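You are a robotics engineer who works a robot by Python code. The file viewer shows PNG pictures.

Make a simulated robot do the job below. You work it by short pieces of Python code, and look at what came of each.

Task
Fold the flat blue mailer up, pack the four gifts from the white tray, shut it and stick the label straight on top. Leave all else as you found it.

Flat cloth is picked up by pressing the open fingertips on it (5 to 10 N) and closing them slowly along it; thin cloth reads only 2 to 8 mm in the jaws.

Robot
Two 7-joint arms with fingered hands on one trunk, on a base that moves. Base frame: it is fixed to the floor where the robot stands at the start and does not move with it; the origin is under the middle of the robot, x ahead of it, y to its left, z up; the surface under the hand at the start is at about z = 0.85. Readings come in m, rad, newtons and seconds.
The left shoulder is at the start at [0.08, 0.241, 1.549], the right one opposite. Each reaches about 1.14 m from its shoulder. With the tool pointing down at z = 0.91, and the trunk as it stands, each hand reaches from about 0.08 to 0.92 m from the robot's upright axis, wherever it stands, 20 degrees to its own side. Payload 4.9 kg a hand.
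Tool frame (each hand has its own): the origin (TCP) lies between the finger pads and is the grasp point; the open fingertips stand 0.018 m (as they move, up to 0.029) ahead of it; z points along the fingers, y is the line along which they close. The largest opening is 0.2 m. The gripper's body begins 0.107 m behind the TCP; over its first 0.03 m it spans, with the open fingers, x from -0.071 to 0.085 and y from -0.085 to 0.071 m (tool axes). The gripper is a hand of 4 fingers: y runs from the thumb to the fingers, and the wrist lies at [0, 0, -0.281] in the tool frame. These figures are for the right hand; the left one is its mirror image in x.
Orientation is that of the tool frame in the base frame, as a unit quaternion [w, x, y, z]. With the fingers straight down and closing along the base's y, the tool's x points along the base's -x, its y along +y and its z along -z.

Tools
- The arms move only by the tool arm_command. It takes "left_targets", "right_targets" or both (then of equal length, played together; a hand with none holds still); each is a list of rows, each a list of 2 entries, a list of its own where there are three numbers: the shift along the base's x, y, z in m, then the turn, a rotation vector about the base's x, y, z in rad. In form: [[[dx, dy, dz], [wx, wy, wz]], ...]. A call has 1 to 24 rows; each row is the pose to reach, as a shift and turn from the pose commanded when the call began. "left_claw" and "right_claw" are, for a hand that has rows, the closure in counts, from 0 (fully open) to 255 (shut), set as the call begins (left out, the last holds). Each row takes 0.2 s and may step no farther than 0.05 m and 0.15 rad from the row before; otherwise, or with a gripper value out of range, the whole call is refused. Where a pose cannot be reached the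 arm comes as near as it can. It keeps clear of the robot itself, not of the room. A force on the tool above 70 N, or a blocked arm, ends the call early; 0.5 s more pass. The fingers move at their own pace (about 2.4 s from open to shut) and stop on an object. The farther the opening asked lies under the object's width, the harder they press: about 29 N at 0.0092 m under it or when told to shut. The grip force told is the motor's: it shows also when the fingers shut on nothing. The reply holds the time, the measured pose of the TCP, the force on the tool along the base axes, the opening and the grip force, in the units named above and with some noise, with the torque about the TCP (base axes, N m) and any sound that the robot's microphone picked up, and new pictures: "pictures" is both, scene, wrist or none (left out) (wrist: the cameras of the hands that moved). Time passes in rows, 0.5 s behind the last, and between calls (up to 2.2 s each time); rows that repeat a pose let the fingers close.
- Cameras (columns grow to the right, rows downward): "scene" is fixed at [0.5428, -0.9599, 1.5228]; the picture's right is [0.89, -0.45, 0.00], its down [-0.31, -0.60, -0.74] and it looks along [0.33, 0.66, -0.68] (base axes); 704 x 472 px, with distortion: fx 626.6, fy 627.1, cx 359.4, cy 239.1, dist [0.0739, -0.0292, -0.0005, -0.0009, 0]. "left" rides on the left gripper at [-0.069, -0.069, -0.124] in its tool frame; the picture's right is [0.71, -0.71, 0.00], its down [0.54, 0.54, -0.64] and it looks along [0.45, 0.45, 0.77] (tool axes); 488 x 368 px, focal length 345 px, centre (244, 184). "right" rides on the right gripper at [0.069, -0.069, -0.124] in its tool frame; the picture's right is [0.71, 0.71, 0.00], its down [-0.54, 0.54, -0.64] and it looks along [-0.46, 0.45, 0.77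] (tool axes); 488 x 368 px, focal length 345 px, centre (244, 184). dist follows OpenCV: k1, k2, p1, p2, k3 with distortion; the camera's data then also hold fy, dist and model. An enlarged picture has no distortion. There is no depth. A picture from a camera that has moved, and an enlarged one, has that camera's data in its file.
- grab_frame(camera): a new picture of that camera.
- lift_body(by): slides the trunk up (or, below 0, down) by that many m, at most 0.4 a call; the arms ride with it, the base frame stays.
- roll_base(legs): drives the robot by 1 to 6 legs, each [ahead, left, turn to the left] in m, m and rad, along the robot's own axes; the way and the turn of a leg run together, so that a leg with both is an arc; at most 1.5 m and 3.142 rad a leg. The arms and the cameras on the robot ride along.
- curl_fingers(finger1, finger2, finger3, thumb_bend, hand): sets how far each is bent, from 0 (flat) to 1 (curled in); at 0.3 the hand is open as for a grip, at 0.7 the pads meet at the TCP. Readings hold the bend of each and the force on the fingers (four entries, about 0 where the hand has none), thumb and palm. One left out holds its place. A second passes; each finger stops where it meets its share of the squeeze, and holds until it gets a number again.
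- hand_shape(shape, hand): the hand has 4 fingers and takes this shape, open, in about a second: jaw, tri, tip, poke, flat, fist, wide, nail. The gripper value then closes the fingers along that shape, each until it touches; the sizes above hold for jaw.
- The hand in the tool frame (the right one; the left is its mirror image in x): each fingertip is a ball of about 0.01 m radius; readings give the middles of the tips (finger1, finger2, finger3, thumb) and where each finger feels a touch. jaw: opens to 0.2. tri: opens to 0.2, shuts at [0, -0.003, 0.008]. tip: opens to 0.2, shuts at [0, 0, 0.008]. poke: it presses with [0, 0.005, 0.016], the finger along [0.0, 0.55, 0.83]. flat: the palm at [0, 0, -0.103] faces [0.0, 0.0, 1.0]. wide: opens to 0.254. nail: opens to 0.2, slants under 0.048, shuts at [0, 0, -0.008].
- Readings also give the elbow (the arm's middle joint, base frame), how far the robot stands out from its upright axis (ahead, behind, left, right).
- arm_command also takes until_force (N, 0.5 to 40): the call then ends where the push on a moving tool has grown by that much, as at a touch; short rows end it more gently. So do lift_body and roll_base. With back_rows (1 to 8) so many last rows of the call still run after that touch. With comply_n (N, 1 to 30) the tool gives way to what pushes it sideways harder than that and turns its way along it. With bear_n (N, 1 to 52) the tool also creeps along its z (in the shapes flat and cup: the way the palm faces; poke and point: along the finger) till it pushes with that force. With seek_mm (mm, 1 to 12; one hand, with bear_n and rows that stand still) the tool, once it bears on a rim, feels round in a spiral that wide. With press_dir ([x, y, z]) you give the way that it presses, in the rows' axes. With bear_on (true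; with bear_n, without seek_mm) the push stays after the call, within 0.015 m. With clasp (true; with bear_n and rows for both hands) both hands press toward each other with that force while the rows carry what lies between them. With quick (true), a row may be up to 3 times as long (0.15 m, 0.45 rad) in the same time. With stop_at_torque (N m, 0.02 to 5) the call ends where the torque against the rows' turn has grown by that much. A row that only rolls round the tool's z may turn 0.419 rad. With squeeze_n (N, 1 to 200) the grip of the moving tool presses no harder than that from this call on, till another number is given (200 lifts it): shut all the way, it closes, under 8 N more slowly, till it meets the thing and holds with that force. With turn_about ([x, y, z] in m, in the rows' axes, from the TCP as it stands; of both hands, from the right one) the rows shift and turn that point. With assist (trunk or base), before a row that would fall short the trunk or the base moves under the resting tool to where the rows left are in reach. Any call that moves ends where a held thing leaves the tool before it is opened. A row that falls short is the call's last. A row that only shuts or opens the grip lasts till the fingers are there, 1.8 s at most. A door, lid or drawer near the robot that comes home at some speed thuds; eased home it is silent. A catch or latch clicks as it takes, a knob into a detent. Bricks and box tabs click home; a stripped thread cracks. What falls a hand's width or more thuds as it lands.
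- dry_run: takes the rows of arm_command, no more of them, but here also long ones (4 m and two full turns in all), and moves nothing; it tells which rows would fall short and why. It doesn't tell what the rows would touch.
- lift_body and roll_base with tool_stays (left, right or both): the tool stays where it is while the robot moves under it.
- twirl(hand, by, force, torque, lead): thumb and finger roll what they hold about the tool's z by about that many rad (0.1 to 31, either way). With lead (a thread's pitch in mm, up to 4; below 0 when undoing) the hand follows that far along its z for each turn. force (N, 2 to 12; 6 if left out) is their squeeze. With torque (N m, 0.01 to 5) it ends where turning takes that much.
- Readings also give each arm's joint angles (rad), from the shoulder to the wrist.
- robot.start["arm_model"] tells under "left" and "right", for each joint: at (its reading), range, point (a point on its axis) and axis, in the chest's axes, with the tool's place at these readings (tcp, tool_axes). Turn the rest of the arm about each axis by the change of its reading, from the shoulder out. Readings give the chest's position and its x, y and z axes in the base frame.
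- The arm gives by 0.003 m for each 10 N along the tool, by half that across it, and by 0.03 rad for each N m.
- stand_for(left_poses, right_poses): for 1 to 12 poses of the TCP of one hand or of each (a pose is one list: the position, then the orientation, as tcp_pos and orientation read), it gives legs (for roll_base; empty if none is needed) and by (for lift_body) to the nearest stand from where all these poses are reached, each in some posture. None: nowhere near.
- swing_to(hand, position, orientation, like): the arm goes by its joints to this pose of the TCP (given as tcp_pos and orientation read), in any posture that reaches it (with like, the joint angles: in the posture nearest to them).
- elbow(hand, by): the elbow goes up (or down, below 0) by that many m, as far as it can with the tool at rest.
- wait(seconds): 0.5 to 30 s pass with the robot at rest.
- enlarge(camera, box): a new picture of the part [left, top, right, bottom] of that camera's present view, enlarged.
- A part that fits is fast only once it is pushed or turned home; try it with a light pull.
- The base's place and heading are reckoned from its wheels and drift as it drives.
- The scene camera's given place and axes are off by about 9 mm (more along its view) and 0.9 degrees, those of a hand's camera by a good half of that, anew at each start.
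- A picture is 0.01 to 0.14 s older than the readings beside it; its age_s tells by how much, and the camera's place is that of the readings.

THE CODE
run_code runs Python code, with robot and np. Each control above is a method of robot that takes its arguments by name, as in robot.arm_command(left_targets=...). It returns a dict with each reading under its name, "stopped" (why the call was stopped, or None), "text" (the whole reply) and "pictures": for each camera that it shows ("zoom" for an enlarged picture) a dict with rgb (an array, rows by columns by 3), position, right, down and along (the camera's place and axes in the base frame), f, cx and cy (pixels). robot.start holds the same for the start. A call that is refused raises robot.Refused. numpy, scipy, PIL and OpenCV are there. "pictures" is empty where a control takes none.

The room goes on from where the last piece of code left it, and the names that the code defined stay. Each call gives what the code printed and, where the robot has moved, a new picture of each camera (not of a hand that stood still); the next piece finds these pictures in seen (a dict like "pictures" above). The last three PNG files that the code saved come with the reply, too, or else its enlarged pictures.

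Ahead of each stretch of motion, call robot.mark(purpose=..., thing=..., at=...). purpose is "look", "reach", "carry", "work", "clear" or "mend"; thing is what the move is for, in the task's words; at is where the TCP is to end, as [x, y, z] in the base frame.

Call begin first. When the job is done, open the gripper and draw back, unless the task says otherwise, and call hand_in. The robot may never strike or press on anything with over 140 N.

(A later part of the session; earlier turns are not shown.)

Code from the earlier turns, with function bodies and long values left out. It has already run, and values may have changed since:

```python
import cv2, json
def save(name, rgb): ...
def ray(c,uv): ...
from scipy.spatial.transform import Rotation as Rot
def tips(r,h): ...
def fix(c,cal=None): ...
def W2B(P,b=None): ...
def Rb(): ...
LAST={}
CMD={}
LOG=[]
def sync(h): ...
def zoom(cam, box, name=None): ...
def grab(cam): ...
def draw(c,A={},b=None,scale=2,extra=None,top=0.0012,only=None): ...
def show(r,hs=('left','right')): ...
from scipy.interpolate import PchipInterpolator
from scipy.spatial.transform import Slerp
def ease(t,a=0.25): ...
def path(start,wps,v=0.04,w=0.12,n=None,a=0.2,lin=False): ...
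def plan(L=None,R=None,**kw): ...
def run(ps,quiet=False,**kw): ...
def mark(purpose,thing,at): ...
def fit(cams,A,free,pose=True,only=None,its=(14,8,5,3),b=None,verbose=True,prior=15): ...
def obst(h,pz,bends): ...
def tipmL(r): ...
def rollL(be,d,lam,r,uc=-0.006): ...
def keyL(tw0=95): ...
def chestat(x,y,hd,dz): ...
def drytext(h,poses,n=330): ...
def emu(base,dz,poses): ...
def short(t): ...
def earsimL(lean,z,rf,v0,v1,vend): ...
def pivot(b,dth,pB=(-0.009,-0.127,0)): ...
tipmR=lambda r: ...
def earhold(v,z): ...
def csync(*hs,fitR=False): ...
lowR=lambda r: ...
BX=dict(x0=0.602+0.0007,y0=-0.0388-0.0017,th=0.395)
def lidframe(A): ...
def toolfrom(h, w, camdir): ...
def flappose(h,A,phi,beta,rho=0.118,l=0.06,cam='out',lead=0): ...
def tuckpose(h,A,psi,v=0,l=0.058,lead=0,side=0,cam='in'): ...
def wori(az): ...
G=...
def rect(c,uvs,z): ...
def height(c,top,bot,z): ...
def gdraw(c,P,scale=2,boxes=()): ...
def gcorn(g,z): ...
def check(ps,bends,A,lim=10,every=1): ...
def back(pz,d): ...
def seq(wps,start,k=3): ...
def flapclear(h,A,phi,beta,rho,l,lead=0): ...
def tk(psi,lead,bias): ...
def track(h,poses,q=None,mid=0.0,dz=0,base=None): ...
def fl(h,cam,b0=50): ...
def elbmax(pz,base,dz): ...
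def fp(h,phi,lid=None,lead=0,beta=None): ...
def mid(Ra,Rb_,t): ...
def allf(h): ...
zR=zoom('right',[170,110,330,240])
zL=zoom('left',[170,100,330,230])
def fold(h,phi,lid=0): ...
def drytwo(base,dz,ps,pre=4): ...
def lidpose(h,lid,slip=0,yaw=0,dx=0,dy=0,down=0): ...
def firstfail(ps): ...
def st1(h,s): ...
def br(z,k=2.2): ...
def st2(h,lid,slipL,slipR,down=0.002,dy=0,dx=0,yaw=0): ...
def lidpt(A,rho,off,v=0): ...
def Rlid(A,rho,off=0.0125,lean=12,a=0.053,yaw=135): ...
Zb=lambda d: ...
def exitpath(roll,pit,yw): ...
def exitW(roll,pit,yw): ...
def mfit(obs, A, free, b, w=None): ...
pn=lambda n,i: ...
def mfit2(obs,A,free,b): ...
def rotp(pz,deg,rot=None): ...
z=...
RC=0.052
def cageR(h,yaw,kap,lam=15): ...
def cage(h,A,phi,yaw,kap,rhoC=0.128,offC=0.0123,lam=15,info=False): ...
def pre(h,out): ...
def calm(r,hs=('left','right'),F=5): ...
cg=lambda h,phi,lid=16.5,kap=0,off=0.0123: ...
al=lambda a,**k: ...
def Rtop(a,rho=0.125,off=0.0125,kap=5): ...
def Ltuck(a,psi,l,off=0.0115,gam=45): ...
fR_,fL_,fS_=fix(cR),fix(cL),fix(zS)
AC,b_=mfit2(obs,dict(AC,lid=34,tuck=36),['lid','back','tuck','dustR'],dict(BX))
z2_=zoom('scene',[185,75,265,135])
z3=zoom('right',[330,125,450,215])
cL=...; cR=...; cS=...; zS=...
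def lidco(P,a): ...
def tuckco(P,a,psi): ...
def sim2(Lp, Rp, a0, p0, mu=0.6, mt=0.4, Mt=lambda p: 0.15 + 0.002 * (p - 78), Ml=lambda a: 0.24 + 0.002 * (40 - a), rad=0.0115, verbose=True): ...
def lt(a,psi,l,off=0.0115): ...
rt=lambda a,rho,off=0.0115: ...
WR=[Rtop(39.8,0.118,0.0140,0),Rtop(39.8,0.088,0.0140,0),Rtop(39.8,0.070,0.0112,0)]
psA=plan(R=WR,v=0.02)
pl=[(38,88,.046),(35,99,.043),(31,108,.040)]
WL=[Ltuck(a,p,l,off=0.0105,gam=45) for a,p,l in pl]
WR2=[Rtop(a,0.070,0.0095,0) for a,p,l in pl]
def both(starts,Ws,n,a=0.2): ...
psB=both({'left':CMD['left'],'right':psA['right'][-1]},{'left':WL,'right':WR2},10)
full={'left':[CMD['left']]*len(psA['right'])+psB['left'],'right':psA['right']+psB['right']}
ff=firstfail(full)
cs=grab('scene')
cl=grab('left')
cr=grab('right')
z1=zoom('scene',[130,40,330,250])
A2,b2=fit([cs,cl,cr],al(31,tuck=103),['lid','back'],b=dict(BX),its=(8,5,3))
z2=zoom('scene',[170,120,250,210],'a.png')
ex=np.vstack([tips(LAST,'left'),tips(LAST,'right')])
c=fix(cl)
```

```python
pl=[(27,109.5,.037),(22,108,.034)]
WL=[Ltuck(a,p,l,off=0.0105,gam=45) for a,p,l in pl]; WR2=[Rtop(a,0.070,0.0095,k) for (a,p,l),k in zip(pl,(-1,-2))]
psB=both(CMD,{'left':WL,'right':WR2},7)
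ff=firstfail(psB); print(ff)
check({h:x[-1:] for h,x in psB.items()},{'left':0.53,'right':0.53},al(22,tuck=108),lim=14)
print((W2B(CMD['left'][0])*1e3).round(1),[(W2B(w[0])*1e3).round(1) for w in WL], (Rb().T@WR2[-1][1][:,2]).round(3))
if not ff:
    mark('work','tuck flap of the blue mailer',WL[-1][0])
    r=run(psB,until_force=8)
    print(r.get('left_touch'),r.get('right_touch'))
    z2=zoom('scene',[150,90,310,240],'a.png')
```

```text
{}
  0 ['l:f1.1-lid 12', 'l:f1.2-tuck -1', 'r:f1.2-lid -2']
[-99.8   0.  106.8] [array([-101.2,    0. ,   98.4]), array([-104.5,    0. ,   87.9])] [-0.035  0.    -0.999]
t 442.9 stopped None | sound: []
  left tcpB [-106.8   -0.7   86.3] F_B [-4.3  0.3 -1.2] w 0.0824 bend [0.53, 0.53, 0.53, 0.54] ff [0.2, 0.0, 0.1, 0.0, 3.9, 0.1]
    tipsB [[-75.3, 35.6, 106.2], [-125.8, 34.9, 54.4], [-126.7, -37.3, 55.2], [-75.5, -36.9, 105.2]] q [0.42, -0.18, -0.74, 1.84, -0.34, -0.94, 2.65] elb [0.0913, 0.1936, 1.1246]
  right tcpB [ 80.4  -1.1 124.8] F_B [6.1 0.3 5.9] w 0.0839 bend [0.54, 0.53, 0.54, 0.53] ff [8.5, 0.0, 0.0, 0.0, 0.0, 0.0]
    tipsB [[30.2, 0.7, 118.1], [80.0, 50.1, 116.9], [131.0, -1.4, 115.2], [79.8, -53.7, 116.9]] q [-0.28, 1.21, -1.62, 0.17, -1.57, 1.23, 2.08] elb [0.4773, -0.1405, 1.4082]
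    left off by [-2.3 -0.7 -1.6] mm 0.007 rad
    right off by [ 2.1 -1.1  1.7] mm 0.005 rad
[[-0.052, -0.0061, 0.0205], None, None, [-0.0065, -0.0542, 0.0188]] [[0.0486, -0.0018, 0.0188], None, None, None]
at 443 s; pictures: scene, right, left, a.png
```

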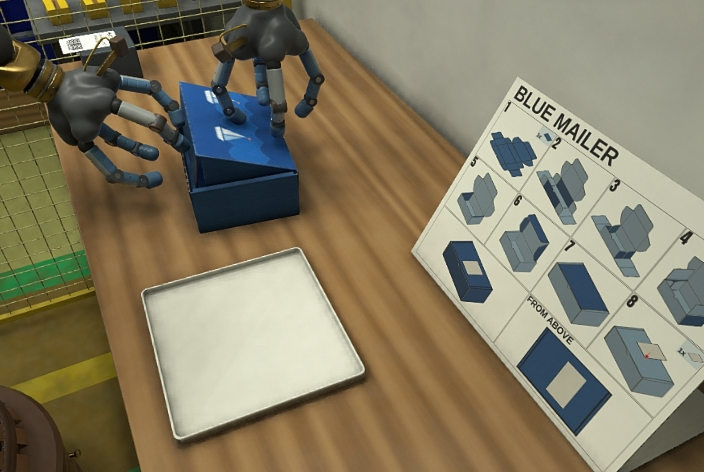

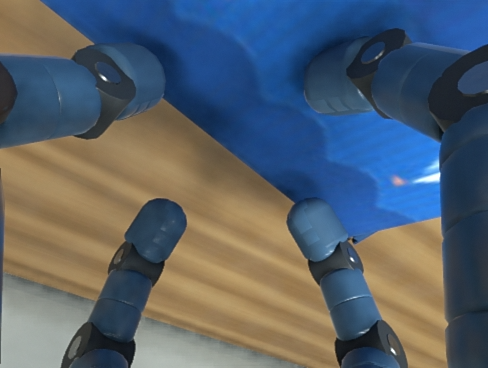

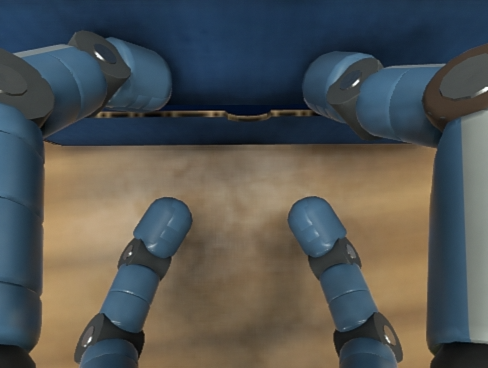

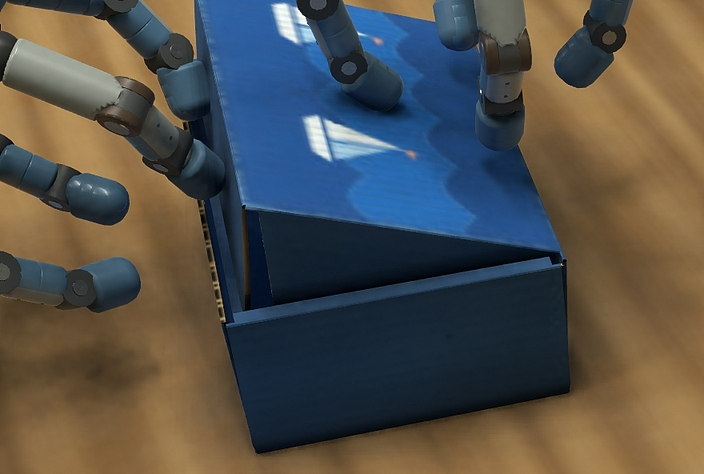

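```python
cs=grab('scene'); z1=zoom('scene',[140,50,330,250])
A3,b3=fit([z1],al(21,tuck=103),['lid','back'],b=dict(x0=0.777,y0=-0.037,th=-0.175),its=(10,6,4))
BX.update(x0=0.7765,y0=-0.037,th=-0.175); AC['back']=86.8
print(lidco(tips(LAST,'right'),21.5)[0])
rho=0.075
PL,RL=CMD['left']
WL=[(PL+Rb()@np.array([-0.014,0,0.002]),RL),(PL+Rb()@np.array([-0.030,0,0.012]),RL),(PL+Rb()@np.array([-0.042,0.004,0.028]),RL),(PL+Rb()@np.array([-0.048,0.01,0.045]),RL)]
WR2=[Rtop(20.5,rho,0.0095,0),Rtop(16,rho,0.0092,3),Rtop(10,rho,0.009,6),Rtop(5,rho,0.009,9)]
psB=both(CMD,{'left':WL,'right':WR2},10)
ff=firstfail(psB); print(ff)
check({h:x[-1:] for h,x in psB.items()},{'left':0.53,'right':0.53},al(5,tuck=90),lim=14)
print((W2B(CMD['right'][0])*1e3).round(1),[(W2B(w[0])*1e3).round(1) for w in WR2])
if not ff:
    mark('work','lid of the blue mailer',WR2[-1][0])
    r=run(psB,until_force=14)
    print(r.get('left_touch'),r.get('right_touch'))
    z2=zoom('scene',[150,90,310,240],'a.png')
```

```text
fit {'x0': 0.7762, 'y0': -0.0358, 'th': -0.1705} {'lid': 73.1, 'back': 86.3} n 149 med 0.86 mm
[70.1 11.3 -1.1]
{}
  0 ['r:f1.2-lid -3']
[ 74.1  -1.9 123.1] [array([ 72.1,  -0. , 125. ]), array([ 68.9,  -0. , 122.1]), array([ 65.6,  -0. , 117.2]), array([ 63.2,  -0. , 113.4])]
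t 445.4 stopped stopped in row 7 (left hand): the arm was blocked (arm near the robot's body); the commanded pose is now the measured one | sound: []
  left tcpB [-144.1    1.1  105.7] F_B [-0.3 -0.2  0.4] w 0.0834 bend [0.53, 0.53, 0.53, 0.53] ff [0.0, 0.1, 0.0, 0.0, 0.1, 0.0]
    tipsB [[-113.6, 37.1, 125.7], [-163.0, 36.8, 73.8], [-163.8, -35.4, 74.5], [-112.6, -35.1, 125.9]] q [0.41, -0.27, -0.7, 1.95, -0.35, -0.97, 2.59] elb [0.0507, 0.1814, 1.1283]
  right tcpB [ 65.5   1.7 124.5] F_B [ 0.3 -0.1  2.4] w 0.0839 bend [0.53, 0.53, 0.54, 0.53] ff [2.2, 0.1, 0.1, 0.0, 0.0, 0.0]
    tipsB [[15.3, 1.1, 113.9], [65.2, 52.9, 116.5], [116.7, 1.9, 119.2], [66.0, -50.9, 116.6]] q [-0.04, 1.23, -1.75, 0.69, -1.71, 1.17, 2.41] elb [0.4916, -0.2426, 1.4111]
    left off by [ 12.7  -7.3 -27.2] mm 0.005 rad
    right off by [ 2.3  1.7 11.1] mm 0.109 rad
None [[0.0497, 0.0016, 0.0204], None, None, None]
at 445 s; pictures: scene, right, left, a.png
```

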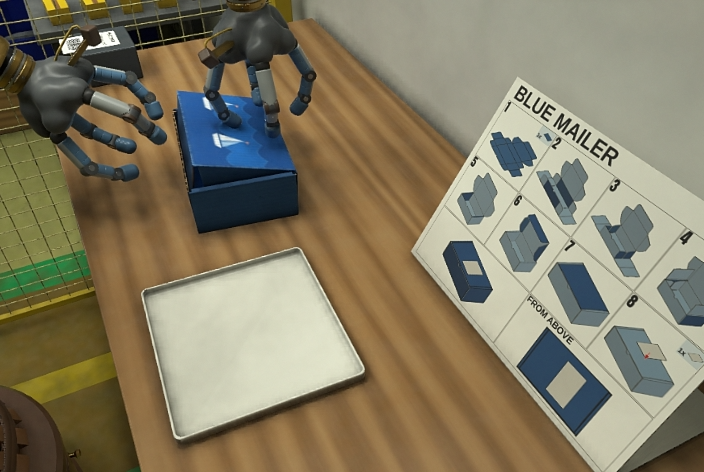

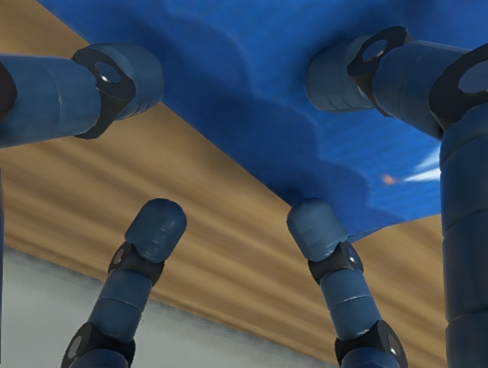

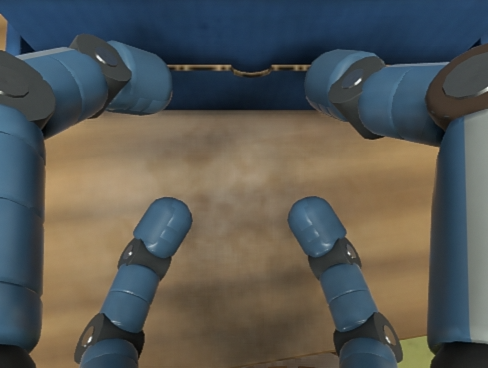

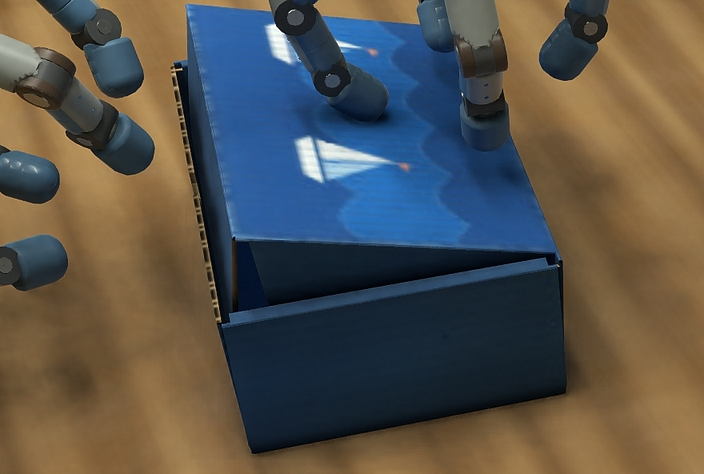

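```python
sync('left'); sync('right'); csync('left','right')
print(lidco(tips(LAST,'right'),15)[0])
rho=0.077
WR2=[Rtop(10,rho,0.010,6),Rtop(4,rho,0.010,9),Rtop(-2,rho,0.010,10),Rtop(-7,rho,0.010,10)]
ps=plan(R=WR2,v=0.004,w=0.04)
ff=firstfail(ps); print(ff,len(ps['right']))
if not ff:
    mark('work','lid of the blue mailer',WR2[-2][0])
    r=run(ps,until_force=9)
    print(r.get('right_touch'))
    z2=zoom('scene',[150,90,310,240],'a.png')
```

```text
[77.6 12.3  1.1]
{} 9
t 446.7 stopped stopped in row 4 (right hand): the force on the tool changed by as much as was asked; the commanded pose now lies on the row's line, as far along as the tool got | sound: []
  right tcpB [ 64.    1.1 126. ] F_B [-0.   0.7  5.4] w 0.0835 bend [0.54, 0.53, 0.54, 0.53] ff [5.9, 0.0, 0.0, 0.0, 0.0, 0.1]
    tipsB [[14.6, 0.5, 114.9], [64.1, 52.3, 118.0], [115.4, 1.1, 122.4], [64.7, -51.5, 118.1]] q [0.0, 1.24, -1.77, 0.78, -1.75, 1.14, 2.48] elb [0.4951, -0.2609, 1.4143]
    right off by [ 4.8  1.1 26.7] mm 0.092 rad
[[0.0486, 0.002, 0.0193], None, None, None]
at 447 s; pictures: scene, a.png
```

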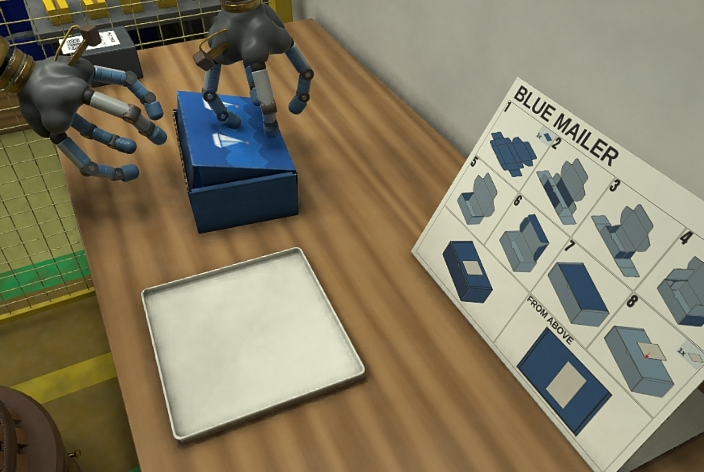

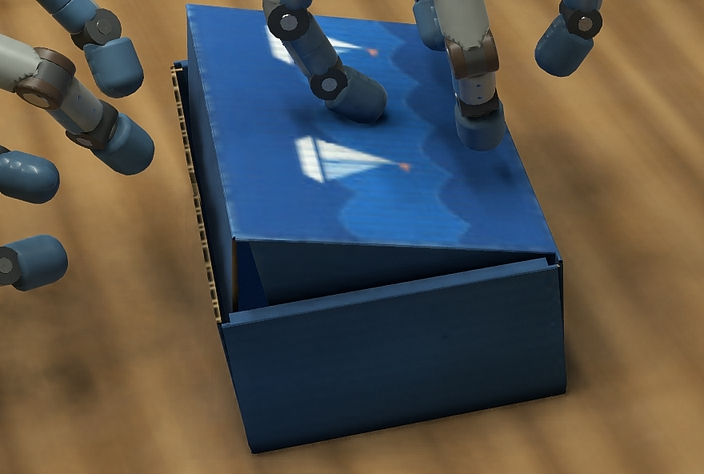

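```python
print(r['text'])
za=zoom('scene',[178,150,238,210]); 
im=np.clip((za['rgb']/255.)**0.6*255,0,255); save('a.png',im)
cl=grab('left'); save('b.png',cv2.resize(np.clip((cl['rgb']/255.)**0.6*255,0,255).astype(np.uint8),None,fx=2,fy=2,interpolation=cv2.INTER_CUBIC))
z1=zoom('scene',[150,70,320,240])
A3,b3=fit([z1],al(15,tuck=90),['lid','back','front'],b=dict(BX),its=(10,6,4))
save('c.png',draw(z1,A3,b3,scale=1.5))
```

```text
t: 446.7
left_tcp_pos: [0.6347, -0.0109, 0.9563]
left_orientation: [0.34, -0.275, 0.882, -0.176]
left_force: [-0.1, 0.2, 0.0]
left_moment: [-0.01, -0.03, 0.02]
left_grip_width: 0.0834
left_gripper_force: 0.0
left_shape: wide
left_bend: [0.53, 0.53, 0.53, 0.53]
left_finger forces: [0.1, 0.0, 0.0, 0.0, 0.0, 0.0]
left_fingertips: [[-0.0507, 0.0005, 0.0074], [0.0005, 0.0506, 0.0092], [0.0513, -0.0007, 0.0081], [-0.0005, -0.0515, 0.008]]
left_joint angles: [0.407, -0.272, -0.703, 1.951, -0.347, -0.967, 2.588]
left_elbow: [0.0507, 0.1814, 1.1283]
right_tcp_pos: [0.8397, -0.0471, 0.9765]
right_orientation: [0.041, 0.086, 0.995, -0.004]
right_force: [0.1, 0.7, 5.4]
right_moment: [0.04, 0.25, -0.01]
right_grip_width: 0.0835
right_gripper_force: 0.1
right_shape: wide
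right_bend: [0.54, 0.53, 0.54, 0.53]
right_finger forces: [5.9, 0.0, 0.0, 0.0, 0.0, 0.1]
right_fingertips: [[0.0501, -0.0004, 0.007], [0.0004, 0.0512, 0.0079], [-0.0509, -0.0001, 0.0078], [0.0001, -0.0526, 0.008]]
right_touch: [[0.0486, 0.002, 0.0193], -, -, -]
right_joint angles: [0.003, 1.239, -1.773, 0.78, -1.747, 1.141, 2.48]
right_elbow: [0.4951, -0.2609, 1.4143]
right joints allow a turn about the tool's z of: [0.524, -5.411]
trunk travel left (down, up): [-0.586, 0.254]
robot x, y, heading: [0.0253, 0.0043, -0.122]
stands out: [0.911, 0.3, 0.344, 0.319]
chest position: [0.0285, 0.0014, 1.5669]
chest axes: [[0.9925, -0.1226, -0.0039], [0.1226, 0.9925, -0.0003], [0.0039, -0.0001, 1.0]]
stops so far: 1
stopped in row 4 (right hand): the force on the tool changed by as much as was asked; the commanded pose now lies on the row's line, as far along as the tool got
fit {'x0': 0.7748, 'y0': -0.0379, 'th': -0.1795} {'lid': 79.6, 'back': 85.8, 'front': 89.7} n 116 med 0.94 mm
at 447 s; pictures: a.png, b.png, c.png
```

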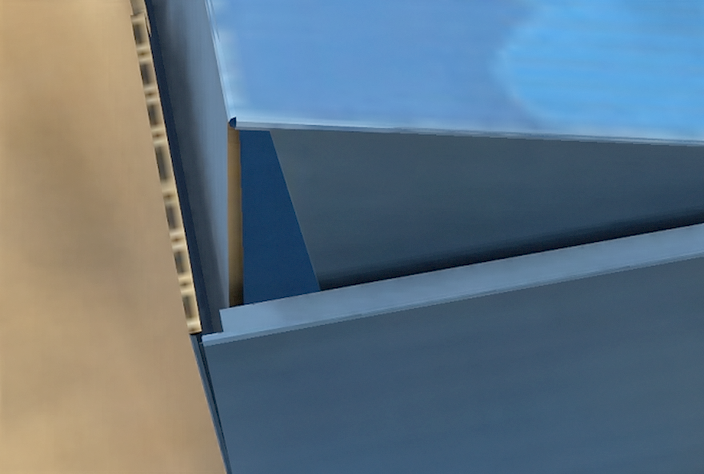

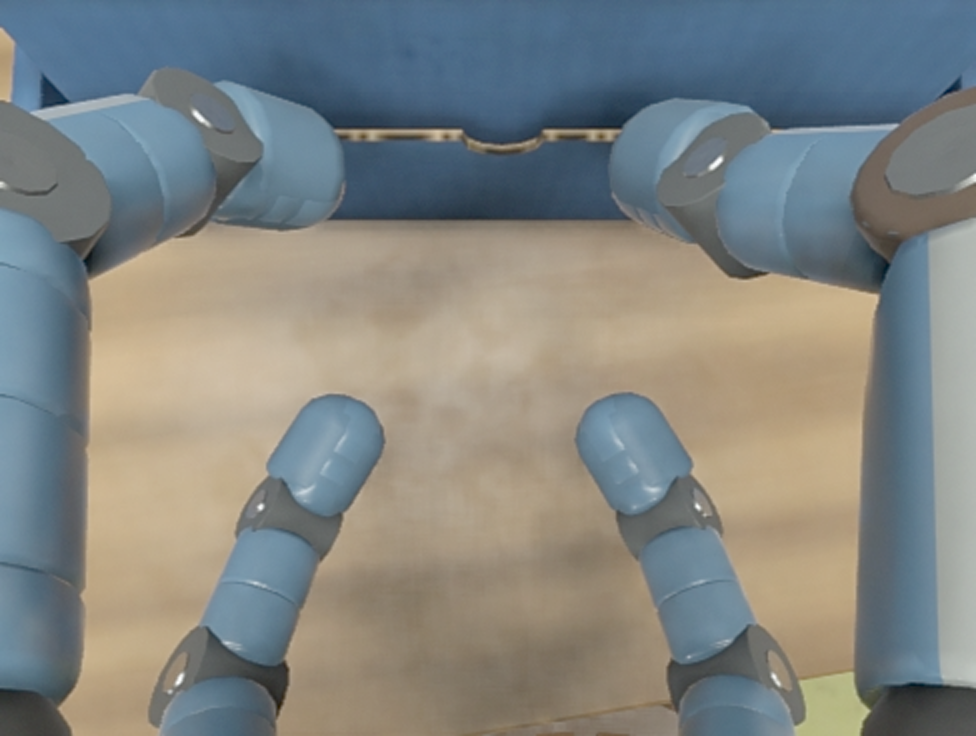

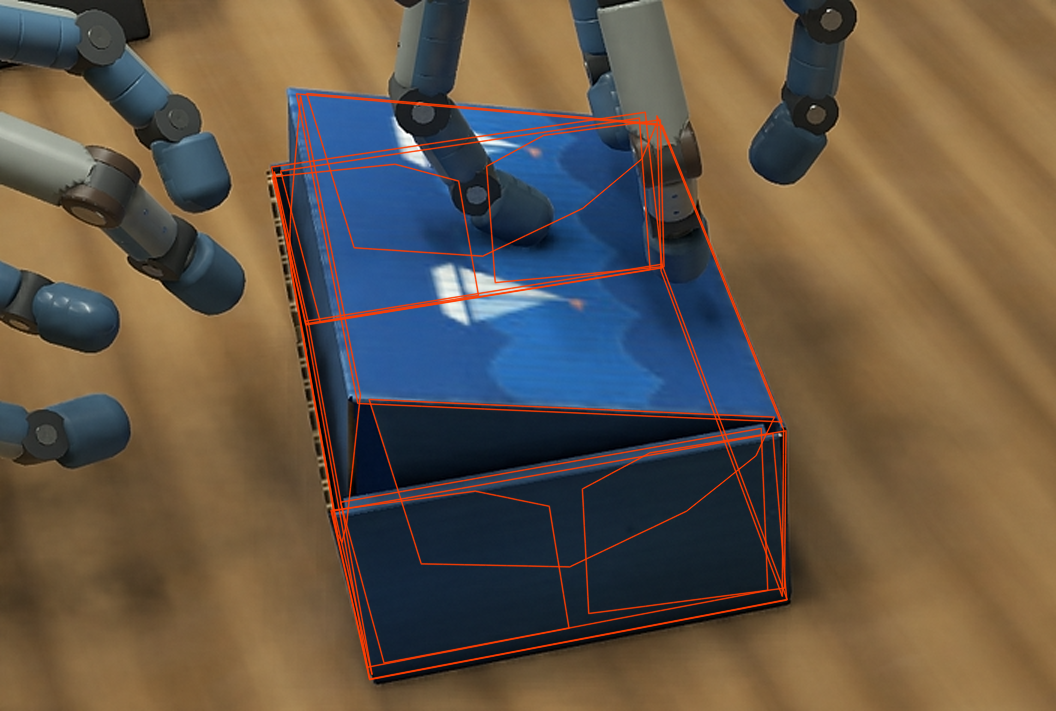

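```python
sync('right'); csync('right')
BX.update(x0=0.7755,y0=-0.0375,th=-0.177); AC['back']=86.5
print(lidco(tips(LAST,'right'),15)[0], lidco(np.array([CMD['right'][0]+CMD['right'][1]@np.array([RC,0,.008])]),15))
W1=[Rtop(15,0.084,0.0175,5),Rtop(15,0.132,0.0185,7),Rtop(15,0.142,0.0135,8)]
ps1=plan(R=W1,v=0.02,w=0.06)
W2=[Rtop(9,0.142,0.0105,8),Rtop(3,0.142,0.0105,8),Rtop(-3,0.142,0.0105,8)]
ps2={'right':path(ps1['right'][-1],W2,v=0.005)}
ff=firstfail({'right':ps1['right']+ps2['right']}); print(ff,len(ps1['right']),len(ps2['right']))
check({'right':ps1['right'][-1:]+ps2['right'][-1:]},{'left':0.53,'right':0.53},al(0,tuck=90),lim=5)
if not ff:
    mark('reach','lid of the blue mailer',W1[-1][0])
    r=run(ps1)
    if not r['stopped'] and np.linalg.norm(r['right_force'])<6:
        mark('work','lid of the blue mailer',Rtop(0,0.142,0.0105,8)[0])
        r=run(ps2,until_force=12)
    print(r.get('right_touch'))
    z2=zoom('scene',[150,90,310,240],'a.png')
```

```text
[78.  13.3  1.2] [[78.7  9.   1.3]]
{} 5 12
  1 ['r:f1.2-lid -9', 'r:f1.2-tuck 4', 'r:hands f1.0-f4.2 21']
t 448.2 stopped None | sound: []
  right tcpB [  1.9  -0.8 148.6] F_B [-0.6  0.1  0.4] w 0.0844 bend [0.53, 0.53, 0.54, 0.53] ff [0.1, 0.1, 0.0, 0.1, 0.0, 0.1]
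    tipsB [[-47.5, -0.9, 132.9], [2.7, 50.4, 140.7], [53.4, -0.9, 148.8], [3.0, -53.4, 140.7]] q [0.17, 1.29, -1.87, 1.23, -1.91, 1.14, 2.82] elb [0.4909, -0.329, 1.4331]
    right off by [-2.3 -0.8  1.8] mm 0.017 rad
t 449.8 stopped stopped in row 5 (right hand): the force on the tool changed by as much as was asked; the commanded pose now lies on the row's line, as far along as the tool got | sound: []
  right tcpB [  2.4  -0.1 143.5] F_B [ 1.5 -0.6  7.2] w 0.0837 bend [0.54, 0.53, 0.54, 0.53] ff [7.2, 0.0, 0.0, 0.0, 0.1, 0.1]
    tipsB [[-45.6, 0.4, 129.1], [3.0, 51.1, 135.8], [53.8, -0.2, 143.0], [3.4, -52.7, 135.4]] q [0.16, 1.28, -1.87, 1.21, -1.9, 1.15, 2.8] elb [0.4894, -0.3297, 1.4306]
    right off by [ 6.9 -0.1 43.4] mm 0.004 rad
[[0.0478, 0.0004, 0.0188], None, None, None]
at 450 s; pictures: scene, right, a.png
```

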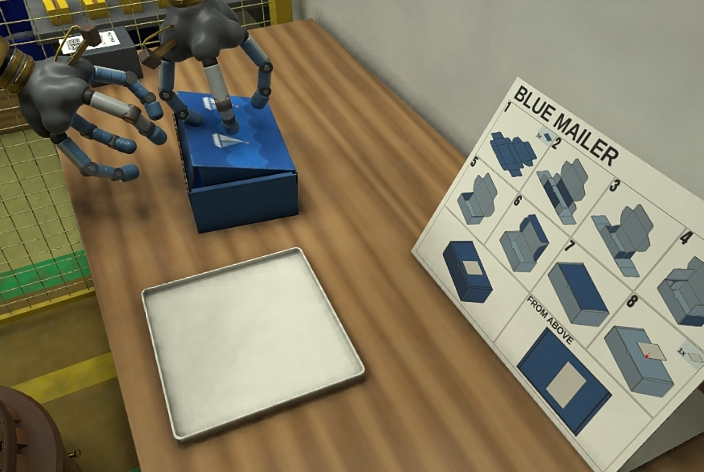

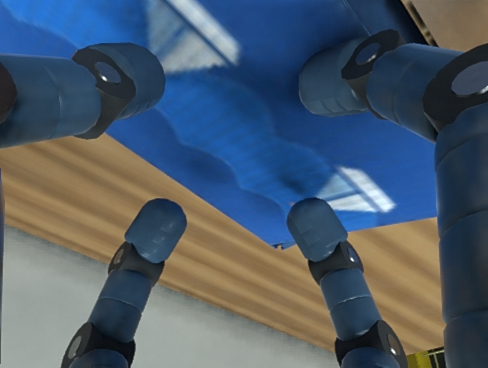

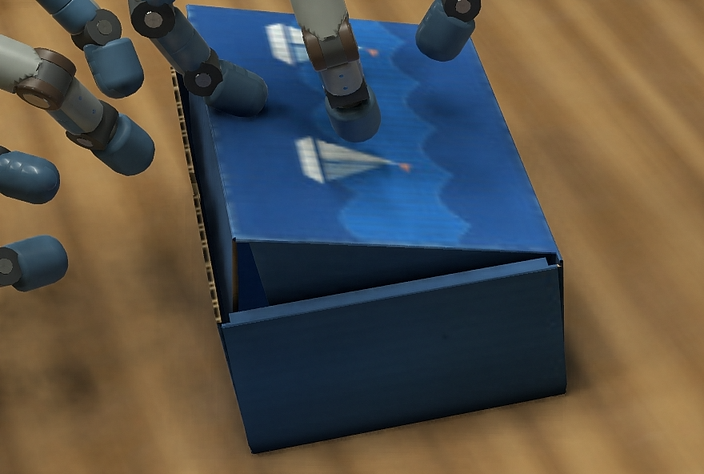

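```python
import os,time
print([(f,int(time.time()-os.path.getmtime(f))) for f in sorted(os.listdir('.'),key=os.path.getmtime)][-60:])
pics={k:v for k,v in globals().items() if isinstance(v,dict) and 'rgb' in v}
for k,v in pics.items(): print(k,v.get('cam'),v['rgb'].shape,np.round(v['position'],3).tolist(),round(float(v['f'])))
print(type(G), str(G)[:600])
print(len(LOG), type(LOG[-1]), list(LOG[-1])[:50] if isinstance(LOG[-1],dict) else LOG[-1])
```

```text
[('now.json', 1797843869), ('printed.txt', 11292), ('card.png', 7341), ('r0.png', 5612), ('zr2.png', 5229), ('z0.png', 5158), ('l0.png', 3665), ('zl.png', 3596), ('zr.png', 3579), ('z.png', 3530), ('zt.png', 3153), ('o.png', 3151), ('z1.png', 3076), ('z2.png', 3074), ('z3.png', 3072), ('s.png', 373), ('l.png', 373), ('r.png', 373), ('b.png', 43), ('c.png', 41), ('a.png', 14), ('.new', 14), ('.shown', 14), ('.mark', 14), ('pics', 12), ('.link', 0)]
z right (368, 488, 3) [0.711, -0.275, 1.059] 841
cR right (368, 488, 3) [0.734, -0.101, 1.16] 345
c left (368, 488, 3) [0.653, -0.019, 1.114] 345
z2 scene (474, 704, 3) [0.543, -0.96, 1.523] 1989
f2 right (368, 488, 3) [0.638, -0.372, 1.003] 479
cl left (368, 488, 3) [0.618, -0.009, 1.113] 345
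cs scene (472, 704, 3) [0.543, -0.96, 1.523] 627
cr right (368, 488, 3) [0.776, -0.107, 1.11] 345
cr0 right (368, 488, 3) [0.419, -0.19, 1.013] 345
zl left (368, 488, 3) [0.635, 0.212, 1.031] 345
fL_ left (368, 488, 3) [0.669, -0.025, 1.252] 345
cS scene (472, 704, 3) [0.543, -0.96, 1.523] 627
cL left (368, 488, 3) [0.645, -0.017, 1.22] 345
z1 scene (474, 704, 3) [0.543, -0.96, 1.523] 1757
z3 right (368, 488, 3) [0.763, -0.107, 1.181] 1402
zR right (368, 488, 3) [0.908, -0.277, 1.142] 976
zK scene (474, 704, 3) [0.543, -0.96, 1.523] 3313
zM scene (474, 704, 3) [0.543, -0.96, 1.523] 2717
fz2 scene (474, 704, 3) [0.546, -0.955, 1.518] 1391
fR right (368, 488, 3) [0.625, -0.369, 1.045] 529
fK scene (474, 704, 3) [0.546, -0.955, 1.518] 3313
fM scene (474, 704, 3) [0.546, -0.955, 1.518] 2717
zR2 right (368, 488, 3) [0.635, -0.375, 1.008] 479
c1 right (368, 488, 3) [0.63, -0.372, 0.993] 345
zL left (368, 488, 3) [0.839, 0.174, 1.217] 976
zS scene (474, 704, 3) [0.543, -0.96, 1.523] 1303
z2_ scene (474, 704, 3) [0.543, -0.96, 1.523] 4971
fR_ right (368, 488, 3) [0.765, -0.103, 1.176] 345
fS_ scene (474, 704, 3) [0.546, -0.955, 1.518] 1303
za scene (474, 704, 3) [0.543, -0.96, 1.523] 4964
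<class 'dict'> {'FUDGE': {'c': [0.722, -0.332], 'a': 26, 'L': 0.099, 'W': 0.053}, 'PENNANTS': {'c': [0.6922, -0.4635], 'a': 13.5, 'L': 0.099, 'W': 0.048}, 'KNOTS': {'c': [np.float64(0.599), np.float64(-0.3281)], 'a': np.float64(90.55000000000001), 'L': 0.086, 'W': 0.055}, 'MINTS': {'c': [np.float64(0.5946), np.float64(-0.4369)], 'a': np.float64(96.55), 'L': 0.079, 'W': 0.047}}
193 <class 'dict'> ['stopped', 'text', 't', 'left_tcp_pos', 'left_orientation', 'left_force', 'left_moment', 'left_grip_width', 'left_gripper_force', 'left_shape', 'left_bend', 'left_finger forces', 'left_fingertips', 'left_joint angles', 'left_elbow', 'right_tcp_pos', 'right_orientation', 'right_force', 'right_moment', 'right_grip_width', 'right_gripper_force', 'right_shape', 'right_bend', 'right_finger forces', 'right_fingertips', 'right_touch', 'right_joint angles', 'right_elbow', "right joints allow a turn about the tool's z of", 'trunk travel left (down, up)', 'robot x, y, heading', 'stands out', 'chest position', 'chest axes', 'stops so far', 'stopped in row 5 (right hand)', 'pictures']
at 450 s; pictures: none, as the robot has not moved
```

```python
def gam_(c,g=0.6,s=1.5): return cv2.resize(np.clip((c['rgb']/255.)**g*255,0,255).astype(np.uint8),None,fx=s,fy=s,interpolation=cv2.INTER_CUBIC)
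def mont(cs_,w=2,size=(732,552)):
    ims=[cv2.resize(gam_(c),size) for c in cs_]
    while len(ims)%w: ims.append(np.zeros_like(ims[0]))
    return np.vstack([np.hstack(ims[i:i+w]) for i in range(0,len(ims),w)])
save('a.png',mont([cL,fL_,fR_,z3]))
save('b.png',mont([zS,fS_,z2_,cS]))
save('c.png',mont([zL,zR,cR,z]))
```

```text
at 450 s; pictures: a.png, b.png, c.png
```

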